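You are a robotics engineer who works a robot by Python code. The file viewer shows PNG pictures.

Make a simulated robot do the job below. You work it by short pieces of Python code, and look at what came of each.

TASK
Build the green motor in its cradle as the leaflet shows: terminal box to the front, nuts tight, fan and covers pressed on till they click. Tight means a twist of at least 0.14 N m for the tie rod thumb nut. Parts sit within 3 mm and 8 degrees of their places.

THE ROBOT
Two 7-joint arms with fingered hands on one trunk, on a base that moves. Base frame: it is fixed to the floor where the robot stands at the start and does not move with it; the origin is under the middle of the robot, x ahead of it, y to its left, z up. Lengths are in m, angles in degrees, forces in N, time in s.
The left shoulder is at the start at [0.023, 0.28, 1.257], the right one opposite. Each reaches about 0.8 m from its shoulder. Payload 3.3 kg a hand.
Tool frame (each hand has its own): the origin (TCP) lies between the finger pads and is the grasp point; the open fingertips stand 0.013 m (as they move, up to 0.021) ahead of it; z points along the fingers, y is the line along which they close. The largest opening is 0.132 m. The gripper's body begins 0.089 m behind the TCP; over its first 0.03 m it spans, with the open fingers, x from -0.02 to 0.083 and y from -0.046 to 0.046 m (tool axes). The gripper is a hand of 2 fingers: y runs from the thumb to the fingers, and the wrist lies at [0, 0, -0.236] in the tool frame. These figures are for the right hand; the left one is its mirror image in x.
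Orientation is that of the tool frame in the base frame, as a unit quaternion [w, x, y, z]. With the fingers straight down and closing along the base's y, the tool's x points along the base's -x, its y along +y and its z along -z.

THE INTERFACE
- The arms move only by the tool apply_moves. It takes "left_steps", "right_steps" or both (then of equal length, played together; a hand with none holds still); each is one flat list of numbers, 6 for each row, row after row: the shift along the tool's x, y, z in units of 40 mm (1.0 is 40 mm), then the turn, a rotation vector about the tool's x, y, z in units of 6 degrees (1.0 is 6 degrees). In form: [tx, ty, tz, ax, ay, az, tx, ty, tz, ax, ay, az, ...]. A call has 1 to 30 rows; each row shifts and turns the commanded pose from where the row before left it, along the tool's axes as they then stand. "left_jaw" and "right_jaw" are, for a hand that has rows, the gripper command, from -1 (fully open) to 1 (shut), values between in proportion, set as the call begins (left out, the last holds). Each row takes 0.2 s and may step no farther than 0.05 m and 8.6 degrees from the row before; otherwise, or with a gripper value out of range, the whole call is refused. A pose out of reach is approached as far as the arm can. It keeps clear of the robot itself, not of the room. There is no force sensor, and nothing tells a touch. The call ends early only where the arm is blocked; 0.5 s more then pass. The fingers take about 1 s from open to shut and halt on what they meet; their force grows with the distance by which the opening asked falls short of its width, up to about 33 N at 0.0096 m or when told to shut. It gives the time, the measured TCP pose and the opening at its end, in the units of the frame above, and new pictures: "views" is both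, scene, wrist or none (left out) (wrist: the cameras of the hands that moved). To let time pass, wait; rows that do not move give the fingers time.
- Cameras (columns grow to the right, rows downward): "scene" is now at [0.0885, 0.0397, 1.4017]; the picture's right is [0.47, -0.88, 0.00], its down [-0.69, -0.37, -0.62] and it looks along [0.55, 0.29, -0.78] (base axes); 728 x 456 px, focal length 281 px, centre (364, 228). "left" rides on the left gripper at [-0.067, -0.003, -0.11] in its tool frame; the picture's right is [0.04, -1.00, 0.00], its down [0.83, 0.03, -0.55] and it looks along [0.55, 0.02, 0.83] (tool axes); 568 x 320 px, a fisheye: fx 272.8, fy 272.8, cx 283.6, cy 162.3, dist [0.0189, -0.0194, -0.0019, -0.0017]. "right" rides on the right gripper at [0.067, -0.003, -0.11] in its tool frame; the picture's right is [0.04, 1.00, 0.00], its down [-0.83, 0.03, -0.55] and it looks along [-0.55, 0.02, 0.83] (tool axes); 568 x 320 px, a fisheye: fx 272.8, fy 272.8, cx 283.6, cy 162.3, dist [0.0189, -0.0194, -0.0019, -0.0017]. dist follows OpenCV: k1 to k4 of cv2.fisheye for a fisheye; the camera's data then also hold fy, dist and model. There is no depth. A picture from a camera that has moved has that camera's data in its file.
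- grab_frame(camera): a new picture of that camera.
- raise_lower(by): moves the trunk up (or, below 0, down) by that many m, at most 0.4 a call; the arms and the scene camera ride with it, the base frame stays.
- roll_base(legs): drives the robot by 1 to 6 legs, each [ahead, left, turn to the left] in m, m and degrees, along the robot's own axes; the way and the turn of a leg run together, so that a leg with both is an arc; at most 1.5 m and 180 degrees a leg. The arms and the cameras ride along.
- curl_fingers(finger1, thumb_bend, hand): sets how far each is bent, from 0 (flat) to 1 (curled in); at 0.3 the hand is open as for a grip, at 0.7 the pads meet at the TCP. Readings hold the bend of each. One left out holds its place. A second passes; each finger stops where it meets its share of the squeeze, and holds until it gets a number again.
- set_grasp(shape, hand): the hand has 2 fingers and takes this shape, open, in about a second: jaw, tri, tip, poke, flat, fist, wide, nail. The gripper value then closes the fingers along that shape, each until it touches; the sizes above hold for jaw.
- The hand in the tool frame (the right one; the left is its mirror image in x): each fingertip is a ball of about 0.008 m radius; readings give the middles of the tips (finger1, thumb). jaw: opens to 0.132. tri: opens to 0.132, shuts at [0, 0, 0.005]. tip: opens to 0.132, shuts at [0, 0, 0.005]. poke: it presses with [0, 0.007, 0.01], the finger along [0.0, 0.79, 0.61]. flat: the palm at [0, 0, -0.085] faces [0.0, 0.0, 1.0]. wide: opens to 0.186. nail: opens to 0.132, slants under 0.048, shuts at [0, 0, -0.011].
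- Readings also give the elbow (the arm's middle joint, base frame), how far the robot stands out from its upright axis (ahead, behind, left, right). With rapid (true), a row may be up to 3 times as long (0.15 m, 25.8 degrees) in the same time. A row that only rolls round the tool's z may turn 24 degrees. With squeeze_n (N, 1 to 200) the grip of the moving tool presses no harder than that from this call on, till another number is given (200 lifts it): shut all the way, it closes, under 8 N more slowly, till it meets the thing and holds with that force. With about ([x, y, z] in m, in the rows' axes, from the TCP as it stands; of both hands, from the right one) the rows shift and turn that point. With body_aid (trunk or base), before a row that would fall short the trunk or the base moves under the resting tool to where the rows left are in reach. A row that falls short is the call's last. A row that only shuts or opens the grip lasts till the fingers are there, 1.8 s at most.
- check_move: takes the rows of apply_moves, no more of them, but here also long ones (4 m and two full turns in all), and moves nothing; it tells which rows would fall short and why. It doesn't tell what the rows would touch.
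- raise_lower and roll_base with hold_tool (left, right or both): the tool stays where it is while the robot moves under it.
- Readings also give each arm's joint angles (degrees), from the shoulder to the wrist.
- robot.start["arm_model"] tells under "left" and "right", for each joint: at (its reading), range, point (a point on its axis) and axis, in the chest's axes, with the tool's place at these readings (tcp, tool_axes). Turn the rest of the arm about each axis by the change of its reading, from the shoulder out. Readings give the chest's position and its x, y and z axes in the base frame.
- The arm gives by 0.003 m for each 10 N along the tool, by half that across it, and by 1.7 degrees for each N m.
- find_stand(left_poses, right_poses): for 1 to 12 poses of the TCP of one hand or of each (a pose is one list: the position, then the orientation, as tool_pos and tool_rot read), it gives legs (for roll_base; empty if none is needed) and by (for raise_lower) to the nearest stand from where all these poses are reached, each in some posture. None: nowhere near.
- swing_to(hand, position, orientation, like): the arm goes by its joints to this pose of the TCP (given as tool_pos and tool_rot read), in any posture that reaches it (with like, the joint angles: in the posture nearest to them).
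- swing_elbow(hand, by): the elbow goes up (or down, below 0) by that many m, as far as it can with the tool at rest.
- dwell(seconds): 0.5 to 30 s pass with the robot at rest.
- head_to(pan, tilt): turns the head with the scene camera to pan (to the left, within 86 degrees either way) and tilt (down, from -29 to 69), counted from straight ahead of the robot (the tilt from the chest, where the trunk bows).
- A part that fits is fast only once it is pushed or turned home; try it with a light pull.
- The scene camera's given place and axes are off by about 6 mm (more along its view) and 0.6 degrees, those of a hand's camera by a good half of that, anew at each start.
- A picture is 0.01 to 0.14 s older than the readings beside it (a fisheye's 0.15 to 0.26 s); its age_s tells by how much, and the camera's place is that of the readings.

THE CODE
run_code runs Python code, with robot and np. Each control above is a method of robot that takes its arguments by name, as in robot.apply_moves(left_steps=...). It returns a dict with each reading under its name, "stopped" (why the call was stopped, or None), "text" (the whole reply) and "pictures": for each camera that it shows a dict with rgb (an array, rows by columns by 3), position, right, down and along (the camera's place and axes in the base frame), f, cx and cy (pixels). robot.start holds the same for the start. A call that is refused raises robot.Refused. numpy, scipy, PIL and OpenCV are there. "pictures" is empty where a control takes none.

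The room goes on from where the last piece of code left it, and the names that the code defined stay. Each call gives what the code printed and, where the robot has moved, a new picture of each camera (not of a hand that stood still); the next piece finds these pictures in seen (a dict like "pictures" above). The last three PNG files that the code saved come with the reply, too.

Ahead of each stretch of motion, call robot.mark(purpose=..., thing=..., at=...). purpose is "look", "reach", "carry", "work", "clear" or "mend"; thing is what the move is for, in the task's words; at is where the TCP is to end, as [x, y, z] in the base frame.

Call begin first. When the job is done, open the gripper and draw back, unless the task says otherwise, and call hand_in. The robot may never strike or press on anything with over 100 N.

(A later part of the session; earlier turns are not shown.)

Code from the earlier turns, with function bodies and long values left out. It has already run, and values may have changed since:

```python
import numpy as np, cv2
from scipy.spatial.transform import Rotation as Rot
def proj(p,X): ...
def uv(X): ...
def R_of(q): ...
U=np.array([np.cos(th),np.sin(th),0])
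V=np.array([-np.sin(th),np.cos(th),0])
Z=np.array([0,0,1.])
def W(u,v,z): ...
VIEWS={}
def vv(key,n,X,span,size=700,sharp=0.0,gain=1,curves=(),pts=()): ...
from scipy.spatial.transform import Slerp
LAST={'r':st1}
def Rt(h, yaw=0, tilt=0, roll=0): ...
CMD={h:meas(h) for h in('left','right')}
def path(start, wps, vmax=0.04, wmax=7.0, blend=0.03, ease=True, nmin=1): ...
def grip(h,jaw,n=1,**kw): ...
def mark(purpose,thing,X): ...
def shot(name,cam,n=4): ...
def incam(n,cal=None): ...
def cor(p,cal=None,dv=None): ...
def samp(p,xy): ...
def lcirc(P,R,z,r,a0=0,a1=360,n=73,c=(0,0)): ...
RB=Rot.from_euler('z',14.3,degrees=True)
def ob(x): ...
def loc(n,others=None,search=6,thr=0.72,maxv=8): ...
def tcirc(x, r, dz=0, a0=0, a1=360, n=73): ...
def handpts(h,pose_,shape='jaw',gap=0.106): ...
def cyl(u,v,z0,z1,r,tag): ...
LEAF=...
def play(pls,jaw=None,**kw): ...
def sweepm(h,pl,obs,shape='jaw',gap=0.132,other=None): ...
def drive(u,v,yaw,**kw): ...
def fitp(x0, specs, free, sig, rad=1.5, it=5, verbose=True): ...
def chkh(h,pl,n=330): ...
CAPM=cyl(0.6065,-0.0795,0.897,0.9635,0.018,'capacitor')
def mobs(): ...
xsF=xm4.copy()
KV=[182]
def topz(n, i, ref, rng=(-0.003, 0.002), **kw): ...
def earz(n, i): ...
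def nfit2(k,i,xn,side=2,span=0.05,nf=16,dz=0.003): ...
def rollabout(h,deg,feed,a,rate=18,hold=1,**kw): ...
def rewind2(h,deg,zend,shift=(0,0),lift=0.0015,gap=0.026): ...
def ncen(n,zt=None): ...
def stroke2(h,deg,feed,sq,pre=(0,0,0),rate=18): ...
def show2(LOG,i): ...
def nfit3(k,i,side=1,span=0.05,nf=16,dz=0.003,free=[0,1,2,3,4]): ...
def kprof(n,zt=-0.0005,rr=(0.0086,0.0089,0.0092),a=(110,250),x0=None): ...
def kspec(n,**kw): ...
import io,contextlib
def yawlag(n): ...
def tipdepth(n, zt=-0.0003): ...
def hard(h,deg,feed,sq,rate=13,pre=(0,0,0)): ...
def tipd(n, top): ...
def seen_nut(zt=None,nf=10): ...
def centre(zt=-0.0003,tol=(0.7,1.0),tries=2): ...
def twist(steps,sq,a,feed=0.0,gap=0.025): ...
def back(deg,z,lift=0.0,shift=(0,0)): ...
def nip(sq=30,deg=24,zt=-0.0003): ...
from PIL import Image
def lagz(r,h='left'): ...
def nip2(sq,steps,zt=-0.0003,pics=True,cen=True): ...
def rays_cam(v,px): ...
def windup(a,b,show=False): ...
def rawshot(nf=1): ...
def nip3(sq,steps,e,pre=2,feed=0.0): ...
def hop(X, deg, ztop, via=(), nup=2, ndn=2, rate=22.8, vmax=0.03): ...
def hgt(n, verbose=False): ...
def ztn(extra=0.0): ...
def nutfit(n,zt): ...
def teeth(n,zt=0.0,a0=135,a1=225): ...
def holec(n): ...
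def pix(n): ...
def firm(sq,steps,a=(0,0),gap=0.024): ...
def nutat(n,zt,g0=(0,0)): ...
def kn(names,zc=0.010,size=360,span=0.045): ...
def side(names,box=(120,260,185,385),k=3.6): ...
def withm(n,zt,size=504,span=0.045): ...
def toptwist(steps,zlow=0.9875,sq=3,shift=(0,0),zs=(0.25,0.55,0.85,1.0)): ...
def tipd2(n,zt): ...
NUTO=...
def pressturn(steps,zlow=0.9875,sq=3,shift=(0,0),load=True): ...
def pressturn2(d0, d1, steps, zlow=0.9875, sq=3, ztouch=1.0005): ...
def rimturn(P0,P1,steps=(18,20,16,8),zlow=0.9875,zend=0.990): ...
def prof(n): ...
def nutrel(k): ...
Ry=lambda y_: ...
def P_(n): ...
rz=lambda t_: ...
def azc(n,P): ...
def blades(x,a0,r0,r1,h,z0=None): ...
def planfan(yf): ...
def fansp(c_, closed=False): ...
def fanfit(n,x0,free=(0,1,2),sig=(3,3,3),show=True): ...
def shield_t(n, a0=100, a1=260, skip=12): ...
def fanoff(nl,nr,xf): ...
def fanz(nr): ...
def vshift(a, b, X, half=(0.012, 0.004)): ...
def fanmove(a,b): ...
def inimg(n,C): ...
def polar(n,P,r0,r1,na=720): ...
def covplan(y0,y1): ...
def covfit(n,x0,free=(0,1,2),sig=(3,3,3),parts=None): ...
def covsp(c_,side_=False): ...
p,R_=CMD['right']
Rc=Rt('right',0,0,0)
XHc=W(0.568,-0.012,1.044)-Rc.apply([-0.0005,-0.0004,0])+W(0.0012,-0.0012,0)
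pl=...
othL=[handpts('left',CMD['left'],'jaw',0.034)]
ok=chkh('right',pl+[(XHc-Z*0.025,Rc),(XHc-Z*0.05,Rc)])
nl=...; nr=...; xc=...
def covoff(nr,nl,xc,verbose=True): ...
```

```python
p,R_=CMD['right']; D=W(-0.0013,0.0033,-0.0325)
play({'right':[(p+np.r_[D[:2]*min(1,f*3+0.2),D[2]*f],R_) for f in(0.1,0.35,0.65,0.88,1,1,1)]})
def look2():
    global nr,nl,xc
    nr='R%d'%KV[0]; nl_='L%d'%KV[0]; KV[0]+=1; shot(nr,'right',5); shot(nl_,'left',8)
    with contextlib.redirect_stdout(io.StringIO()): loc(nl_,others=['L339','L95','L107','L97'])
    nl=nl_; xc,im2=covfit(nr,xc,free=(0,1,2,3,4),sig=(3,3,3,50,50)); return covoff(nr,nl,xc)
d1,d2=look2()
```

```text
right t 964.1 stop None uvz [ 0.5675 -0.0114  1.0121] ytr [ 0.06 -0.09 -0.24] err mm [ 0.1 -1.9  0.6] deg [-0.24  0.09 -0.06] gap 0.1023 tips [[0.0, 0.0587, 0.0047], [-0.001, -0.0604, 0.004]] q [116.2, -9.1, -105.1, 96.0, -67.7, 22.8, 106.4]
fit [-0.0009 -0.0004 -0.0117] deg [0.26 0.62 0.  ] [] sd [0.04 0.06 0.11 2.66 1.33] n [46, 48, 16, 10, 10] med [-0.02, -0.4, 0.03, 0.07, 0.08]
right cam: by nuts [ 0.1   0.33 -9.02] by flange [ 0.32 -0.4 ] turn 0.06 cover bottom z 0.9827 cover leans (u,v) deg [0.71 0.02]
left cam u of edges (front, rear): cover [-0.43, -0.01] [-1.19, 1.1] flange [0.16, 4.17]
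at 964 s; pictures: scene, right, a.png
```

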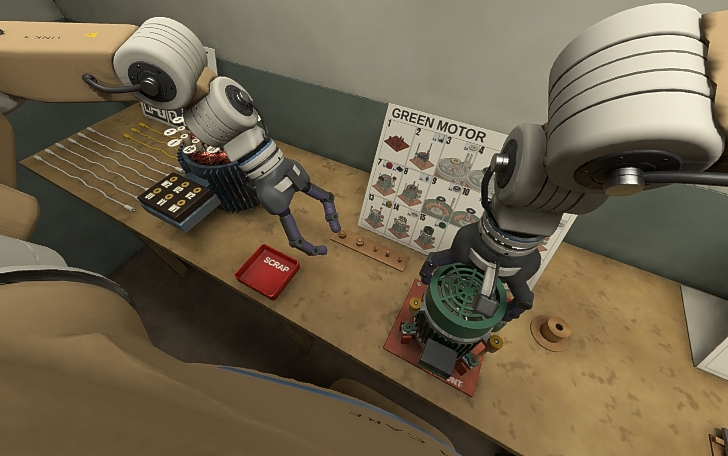

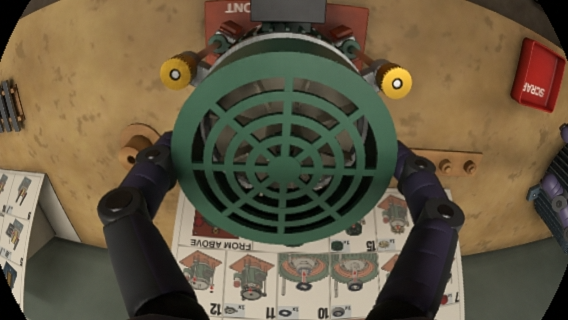

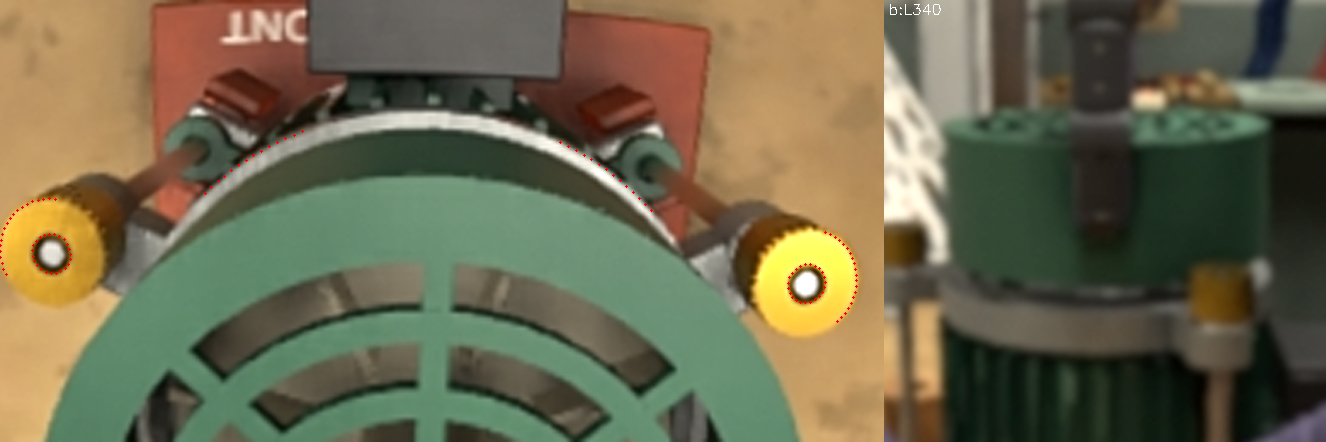

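```python
p,R_=CMD['right']; R2=R_*Rot.from_euler('y',-0.45,degrees=True); cb=np.array([0,0,0.03]); q=p+R_.apply(cb)-R2.apply(cb)+W(0.0003,0.0,-0.0085); sl_=Slerp([0,1],Rot.concatenate([R_,R2]))
play({'right':[(p+(q-p)*f,sl_(min(1,2*f))) for f in(0.35,0.7,1,1,1)]}); d1,d2=look2()
```

```text
right t 965.3 stop None uvz [ 0.5682 -0.0112  1.0039] ytr [ 0.06  0.26 -0.2 ] err mm [ 0.8 -1.7  0.9] deg [-0.2   0.19 -0.06] gap 0.1019 tips [[0.0, 0.0587, 0.0047], [-0.001, -0.0604, 0.004]] q [115.3, -9.5, -105.7, 96.2, -67.5, 21.3, 106.8]
fit [-0.001  -0.0004 -0.0121] deg [0.59 0.7  0.  ] [] sd [0.04 0.06 0.12 2.97 1.31] n [46, 48, 16, 10, 10] med [0.07, -0.41, 0.06, 0.09, 0.03]
right cam: by nuts [-0.14  0.57 -1.51] by flange [ 0.1  -0.02] turn 0.07 cover bottom z 0.9752 cover leans (u,v) deg [0.45 0.39]
left cam u of edges (front, rear): cover [-0.53, -0.14] [3.3, -0.28] flange [3.7, -2.93]
at 965 s; pictures: scene, right, a.png
```

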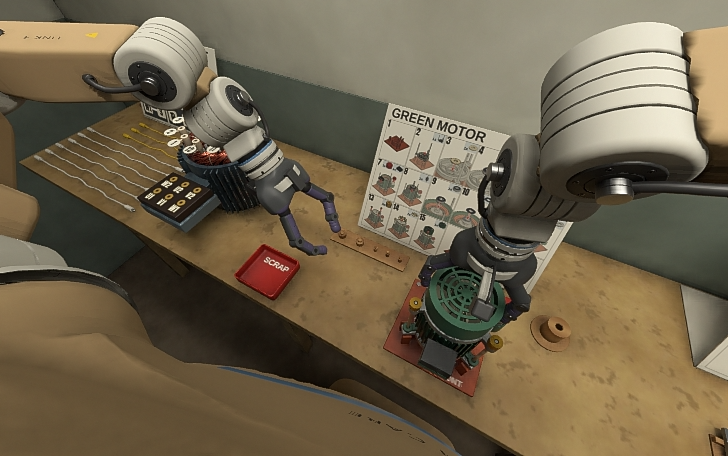

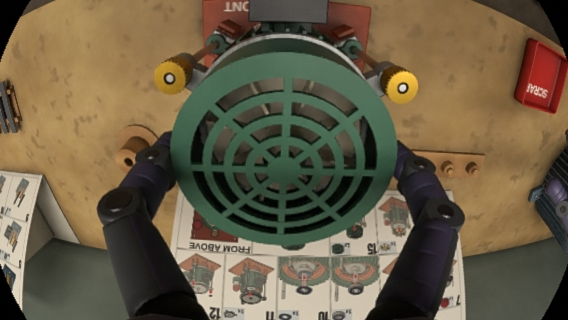

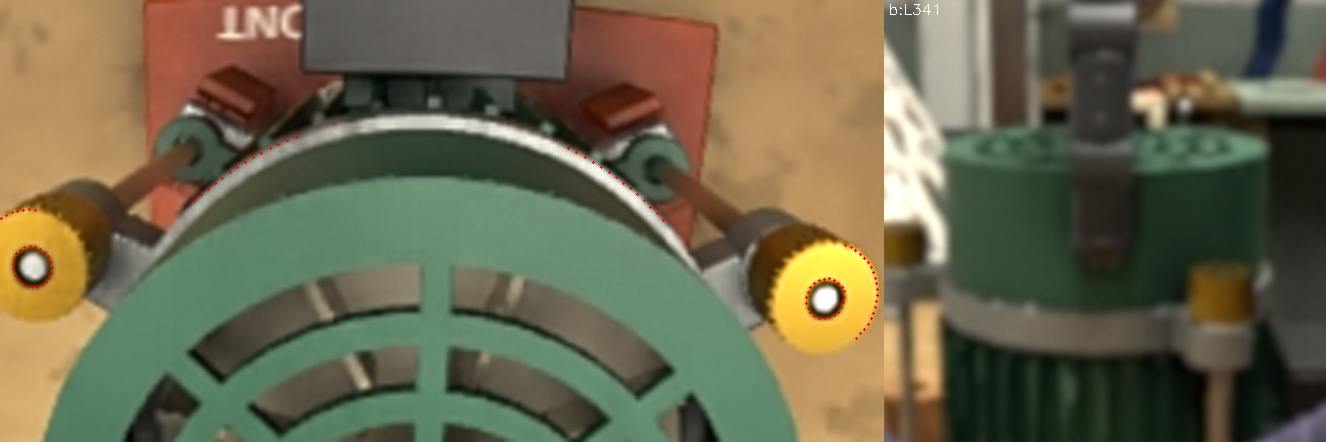

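```python
p,R_=CMD['right']; nl0=nl; mark('work','fan cover',p-Z*0.009); D=W(-0.0004,-0.0010,-0.009)
play({'right':[(p+D*f,R_) for f in(0.05,0.3,0.65,0.9,1,1)]},{'right':1.0},squeeze_n=16); d1,d2=look2()
CP=[W(0.568,0.0418,1.015),W(0.604,0.028,1.015),W(0.532,0.028,1.015)]
def covmove(a,b): print(a,b,'cover top edge',[vshift(a,b,X_,(0.006,0.004)) for X_ in CP[1:]],'ear',vshift(a,b,W(0.5328,0.058,0.968),(0.007,0.009)))
covmove(nl0,nl)
```

```text
right t 966.6 stop None uvz [ 0.5662 -0.0122  1.0014] ytr [-0.05  0.63 -0.38] err mm [-0.8 -1.7  7.4] deg [-0.38 -0.18  0.05] gap 0.0988 tips [[0.0, 0.0587, 0.0047], [0.0003, -0.0595, 0.0039]] q [114.8, -9.1, -105.8, 96.7, -67.3, 20.5, 106.9]
fit [-0.0013  0.0002 -0.0147] deg [0.65 0.76 0.  ] [] sd [0.04 0.06 0.1  2.52 1.28] n [46, 48, 16, 10, 10] med [0.04, -0.27, 0.07, 0.07, 0.07]
right cam: by nuts [-0.19  0.67 -1.6 ] by flange [0.12 0.02] turn 0.13 cover bottom z 0.9753 cover leans (u,v) deg [0.14 0.27]
left cam u of edges (front, rear): cover [-0.71, -0.24] [3.08, -0.43] flange [3.69, -2.98]
L341 L342 cover top edge [(np.float64(-0.05), 1.0), (np.float64(0.0), 1.0)] ear (np.float64(0.0), 0.98)
at 967 s; pictures: scene, right, a.png
```

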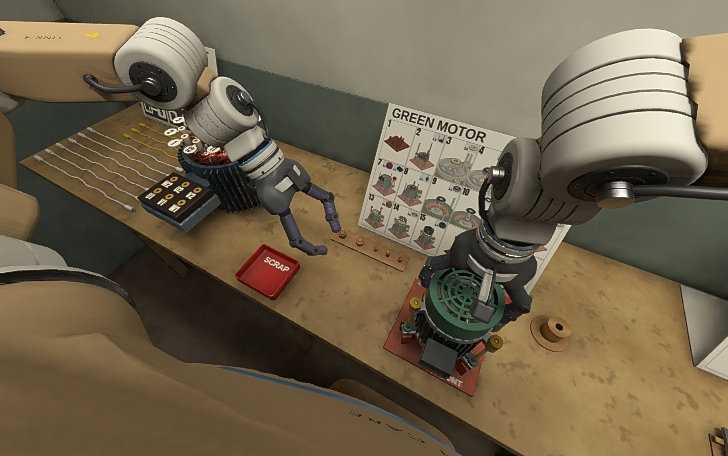

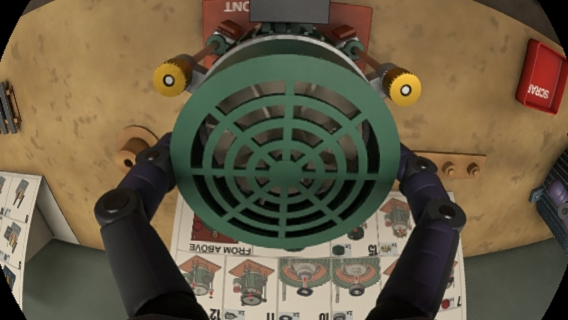

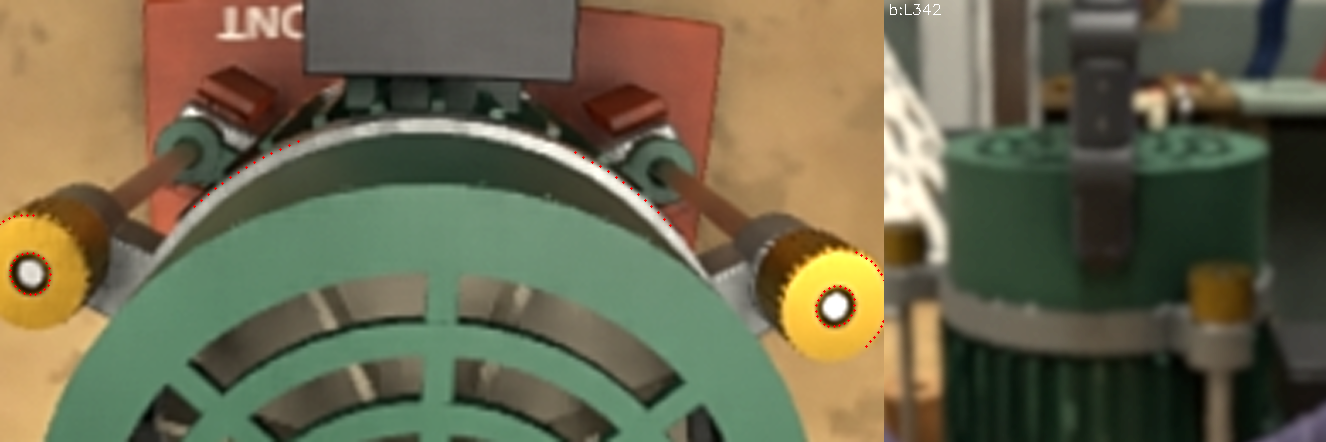

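```python
def vprof(n,az,r,z0,z1,daz=8):
    pr=cor(n); zs=np.arange(z0,z1,0.0001); a=np.radians(np.linspace(az-daz,az+daz,15)); G=W(0.568,-0.012,0)+r*(np.cos(a)[None,:,None]*U+np.sin(a)[None,:,None]*V)+zs[:,None,None]*Z
    return zs,samp(pr,proj(pr,G.reshape(-1,3)).reshape(len(zs),15,2)).mean(1)
def edges(zs,s,k=3):
    g=np.linalg.norm(s[8:]-s[:-8],axis=1); zz=zs[4:-4]; idx=[i for i in range(1,len(g)-1) if g[i]>=g[i-1] and g[i]>g[i+1]]; idx=sorted(idx,key=lambda i:-g[i])[:k]; return [(round(zz[i],4),round(g[i],1)) for i in sorted(idx)]
for n in['L339','L340','L341','L342']:
    print(n,'flange',edges(*vprof(n,70,0.0559,0.952,0.982)),'cover',edges(*vprof(n,68,0.0538,0.968,1.06),4))
Image.fromarray(np.hstack([vv('b',n,W(0.58,0.04,0.985),0.075,size=480,gain=1.8,sharp=0.8,curves=cv) for n,cv in[('L340',[]),('L342',[]),('L342',[lcirc(W(0.568,-0.012,0.9737),RB,0,0.0559,20,110),lcirc(W(0.568,-0.012,0.9737),RB,0,0.0538,20,110),lcirc(W(0.568,-0.012,1.0152),RB,0,0.0538,20,110)])]])).save('a.png')
```

```text
L339 flange [(np.float64(0.9615), np.float32(19.9)), (np.float64(0.9617), np.float32(19.9)), (np.float64(0.9619), np.float32(19.9))] cover [(np.float64(0.9927), np.float32(24.8)), (np.float64(1.0053), np.float32(25.9)), (np.float64(1.0055), np.float32(26.0)), (np.float64(1.0149), np.float32(26.2))]
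L340 flange [(np.float64(0.9612), np.float32(19.5)), (np.float64(0.9616), np.float32(19.3)), (np.float64(0.9618), np.float32(19.3))] cover [(np.float64(0.9751), np.float32(12.8)), (np.float64(0.9753), np.float32(12.7)), (np.float64(0.9756), np.float32(12.5)), (np.float64(1.0229), np.float32(7.3))]
L341 flange [(np.float64(0.9611), np.float32(20.2)), (np.float64(0.9613), np.float32(20.4)), (np.float64(0.9617), np.float32(20.2))] cover [(np.float64(0.974), np.float32(12.5)), (np.float64(0.9742), np.float32(12.3)), (np.float64(0.9745), np.float32(12.4)), (np.float64(0.9747), np.float32(12.3))]
L342 flange [(np.float64(0.9611), np.float32(19.5)), (np.float64(0.9614), np.float32(19.4)), (np.float64(0.9616), np.float32(19.3))] cover [(np.float64(0.9741), np.float32(12.2)), (np.float64(0.9743), np.float32(12.1)), (np.float64(0.9746), np.float32(12.1)), (np.float64(0.9748), np.float32(12.0))]
at 967 s; pictures: a.png
```

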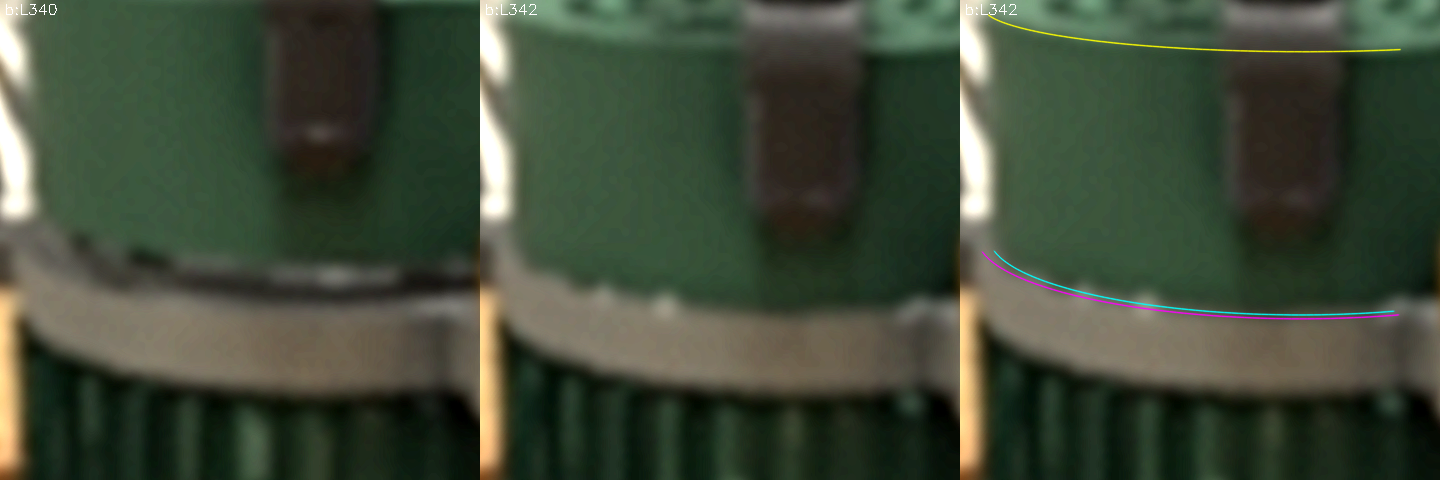

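```python
p,R_=CMD['right']; nl0=nl
play({'right':[(p+W(0.0004*f,0.001*f,z_),R_) for f,z_ in((0.5,0.0035),(1,0.0068),(1,0.0095),(1,0.012),(1,0.0145),(1,0.0145),(1,0.0145))]},{'right':1.0},squeeze_n=4); d1,d2=look2(); covmove(nl0,nl)
```

```text
right t 968.2 stop None uvz [ 0.5672 -0.0111  1.0073] ytr [-0.05  0.38 -0.3 ] err mm [-0.2 -1.6 -1.2] deg [-0.3   0.07  0.05] gap 0.1008 tips [[0.0002, 0.0592, 0.0051], [-0.0002, -0.0604, 0.0054]] q [116.3, -9.4, -106.1, 96.8, -66.5, 22.0, 107.4]
fit [-0.0017 -0.0005 -0.0093] deg [0.55 0.66 0.  ] [] sd [0.04 0.06 0.12 3.08 1.42] n [50, 47, 16, 10, 10] med [0.08, -0.52, 0.06, 0.14, -0.02]
right cam: by nuts [-0.17  0.75 -1.58] by flange [0.03 0.07] turn 0.18 cover bottom z 0.9753 cover leans (u,v) deg [0.28 0.25]
left cam u of edges (front, rear): cover [-0.71, -0.2] [3.08, -0.36] flange [3.69, -2.88]
L342 L343 cover top edge [(np.float64(-0.1), 0.99), (np.float64(0.0), 1.0)] ear (np.float64(0.0), 0.94)
at 968 s; pictures: scene, right, a.png
```

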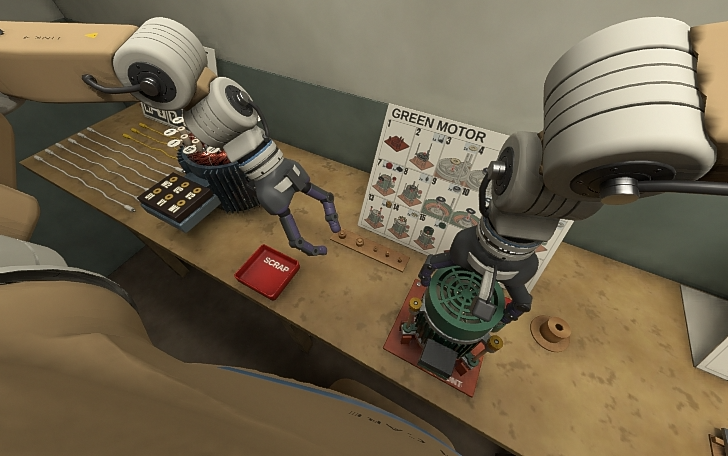

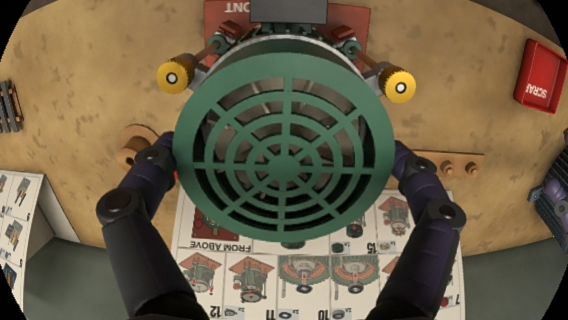

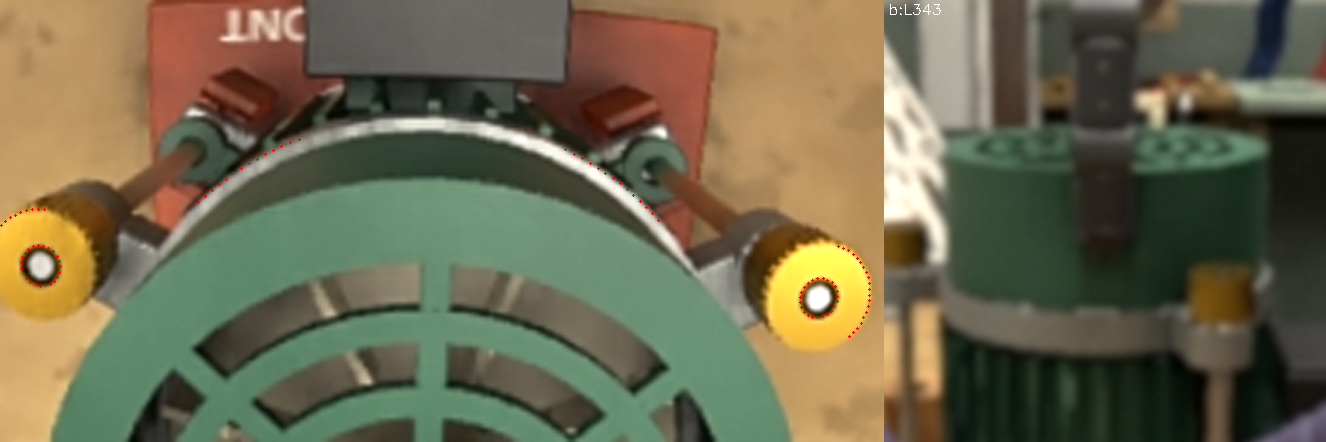

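```python
p,R_=CMD['right']; XE=W(0.55,-0.22,1.075)
pl=[(p,R_),(p+Z*0.004,R_)]+path((p+Z*0.004,R_),[(p+Z*0.065,R_),(XE,Rt('right',20,10,0))],vmax=0.03,wmax=6.0,blend=0.025)
cl=sweepm('right',pl[1:],NUTO+[LEAF,CAPM,cyl(0.568,-0.012,0.974,1.0155,0.054,'cover')],gap=0.128); ok=chkh('right',pl)
if ok and cl>3:
    mark('clear','fan cover',XE); play({'right':pl+[pl[-1]]*2},{'right':-1.0},squeeze_n=20)
    nr='R%d'%KV[0]; nl='L%d'%KV[0]; ns='S%d'%KV[0]; KV[0]+=1; shot(nr,'right',6); shot(nl,'left',8); shot(ns,'scene',6)
    with contextlib.redirect_stdout(io.StringIO()): loc(nl,others=['L339','L95','L107','L97']); loc(nr); loc(ns)
    Image.fromarray(np.hstack([vv('a',n_,W(0.568,-0.012,0.92),0.27,size=500,gain=g_) for n_,g_ in[(nl,1.6),(ns,1.2),(nr,1.4)]])).save('a.png'); covmove('L343',nl)
```

```text
right clearance mm [('cover', (5.4, 'distal', 0)), ('nutA', (22.7, 'distal', 0)), ('nutC', (23.4, 'distal', 0)), ('capacitor', (37.1, 'distal', 0)), ('nutB', (100.5, 'distal', 5))]
13 every row is in reach
right t 972.2 stop None uvz [ 0.5482 -0.223   1.0754] ytr [20.03 10.05  0.1 ] err mm [-1.8 -3.   0.4] deg [ 0.1  -0.05 -0.03] gap 0.1311 tips [[-0.0008, 0.0741, 0.0056], [-0.0005, -0.0745, 0.0048]] q [130.2, 37.7, -102.3, 141.6, -71.8, 18.6, 85.3]
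L343 L344 cover top edge [(np.float64(0.1), 0.99), (np.float64(0.0), 1.0)] ear (np.float64(-0.05), 0.99)
at 972 s; pictures: scene, right, a.png
```

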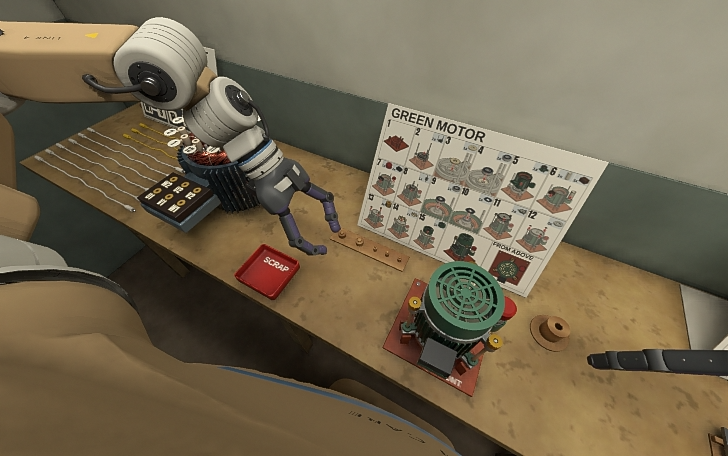

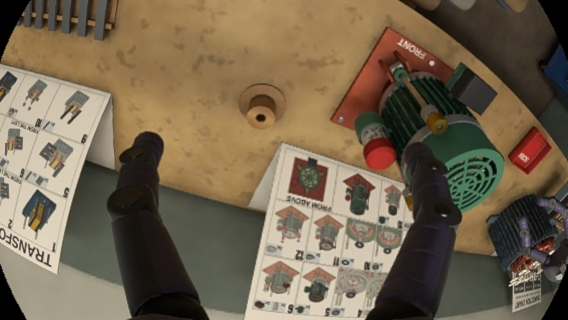

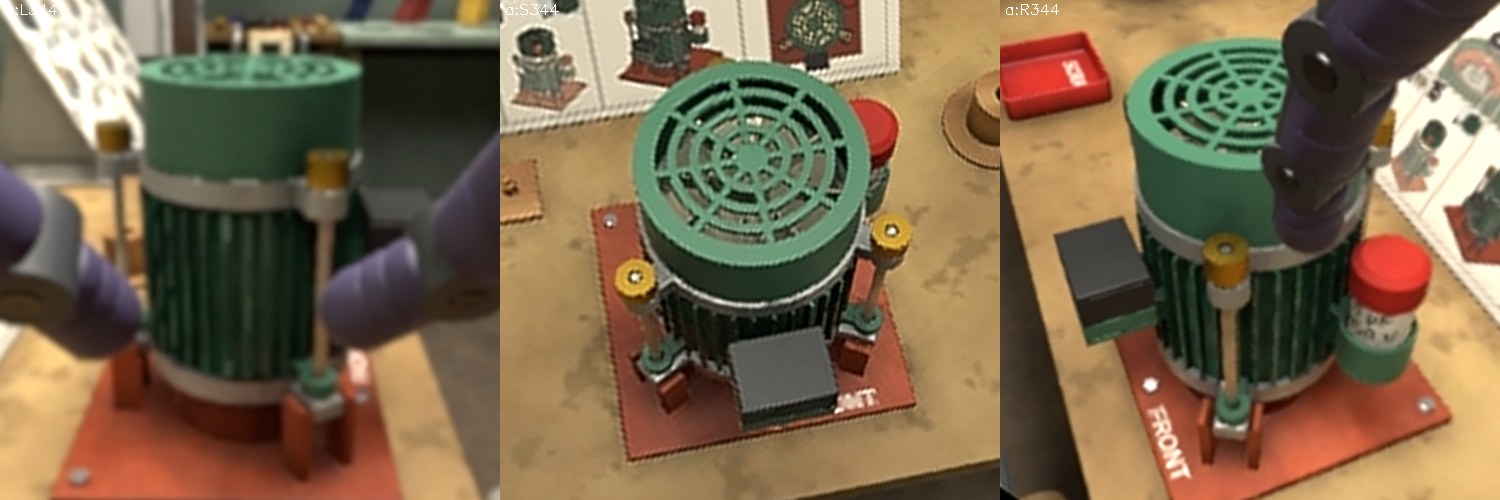

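```python
x0=np.array([0.568,-0.012,0.9737,0,0,0,0.0538,0.0415]); sp=[]
for n in(nl,ns,nr):
    az=azc(n,W(0.568,-0.012,1.0))
    if n==nr: sp+=[(n,lambda x,az=az:lcirc(*ob(x),x[7],x[6],az-170,az-100,24),{}),(n,lambda x,az=az:lcirc(*ob(x),x[7],x[6],az-70,az-5,24),{})]
    else: sp+=[(n,lambda x,az=az:lcirc(*ob(x),x[7],x[6],az+100,az+260,40),{}),(n,lambda x,az=az:lcirc(*ob(x),x[7],x[6],az-70,az+70,40),{})]
x=fitp(x0,sp,[0,1,2,3,4],[3,3,3,40,40],rad=2.5); x=fitp(x,sp,[0,1,2,3,4],[3,3,3,40,40],rad=1.5); print('cover top centre',np.round(uv(ob(x)[0]+ob(x)[1].apply([0,0,x[7]])),4))
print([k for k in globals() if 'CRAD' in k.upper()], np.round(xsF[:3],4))
s0=[k for k in VIEWS if k[0]=='S'][:3]; print(s0)
Image.fromarray(np.vstack([cv2.resize(robot.start['pictures']['scene']['rgb'],(1092,684)),cv2.resize(VIEWS[ns]['rgb'],(1092,684))])).save('a.png')
```

```text
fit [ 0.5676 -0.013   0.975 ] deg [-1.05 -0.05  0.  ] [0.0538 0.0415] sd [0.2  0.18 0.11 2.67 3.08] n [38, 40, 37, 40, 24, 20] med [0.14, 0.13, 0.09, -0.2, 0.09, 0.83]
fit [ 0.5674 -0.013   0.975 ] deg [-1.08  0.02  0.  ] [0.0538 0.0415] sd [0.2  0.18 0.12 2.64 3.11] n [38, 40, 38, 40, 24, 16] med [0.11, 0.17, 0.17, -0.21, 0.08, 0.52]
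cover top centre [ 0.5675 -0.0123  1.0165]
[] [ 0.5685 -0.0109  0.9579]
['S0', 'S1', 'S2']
at 972 s; pictures: a.png
```

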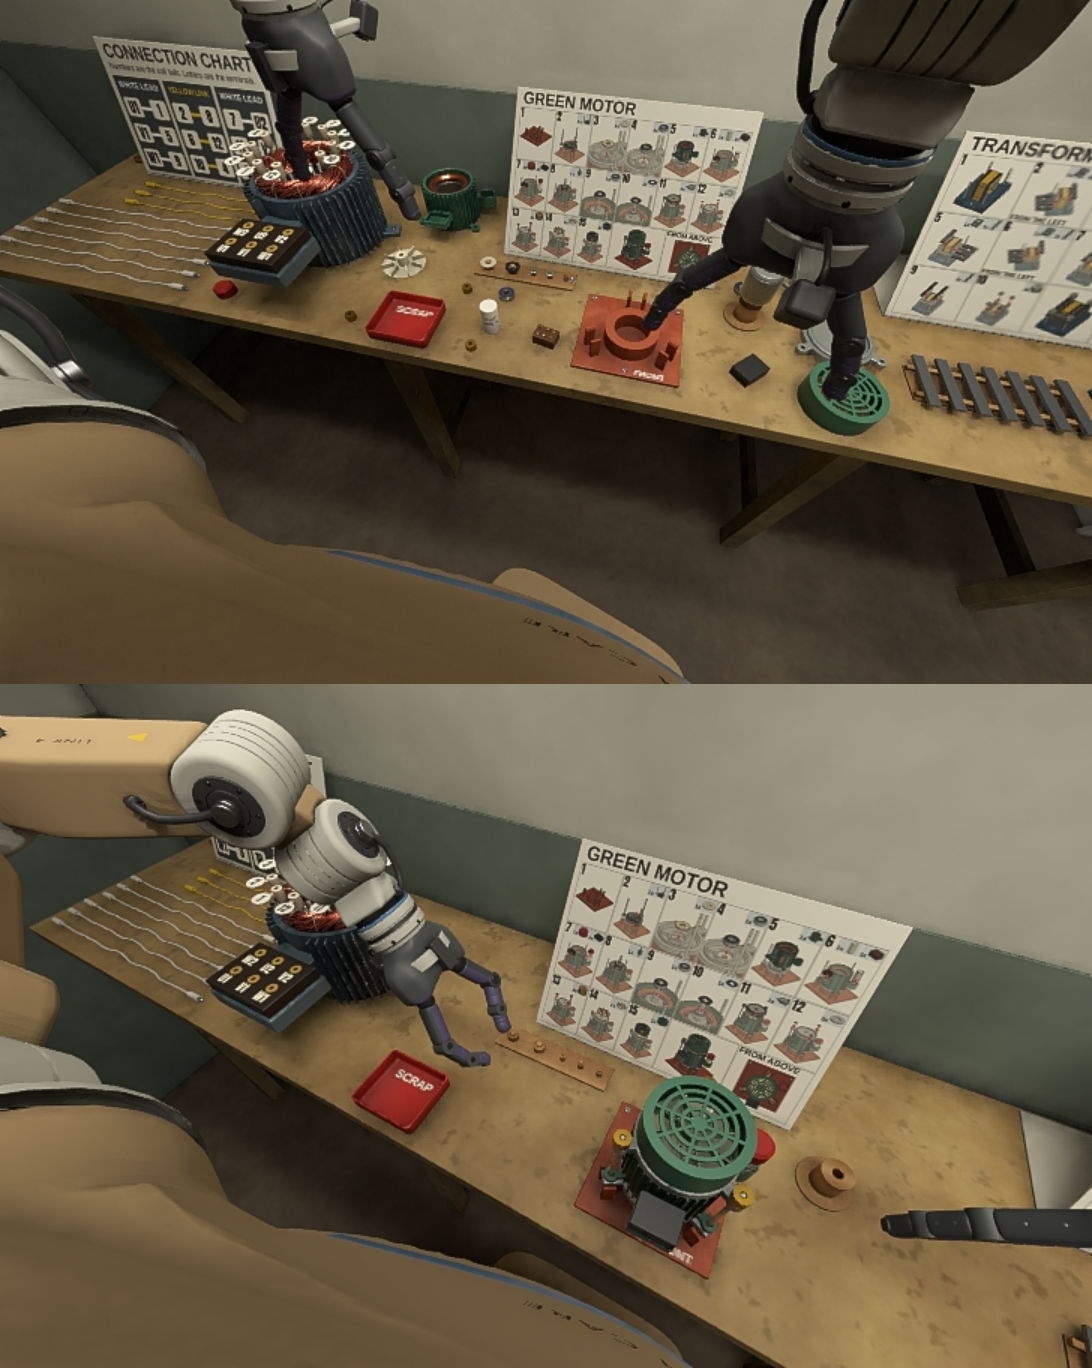

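Request:
hand_in()

```text
Handed in.
```

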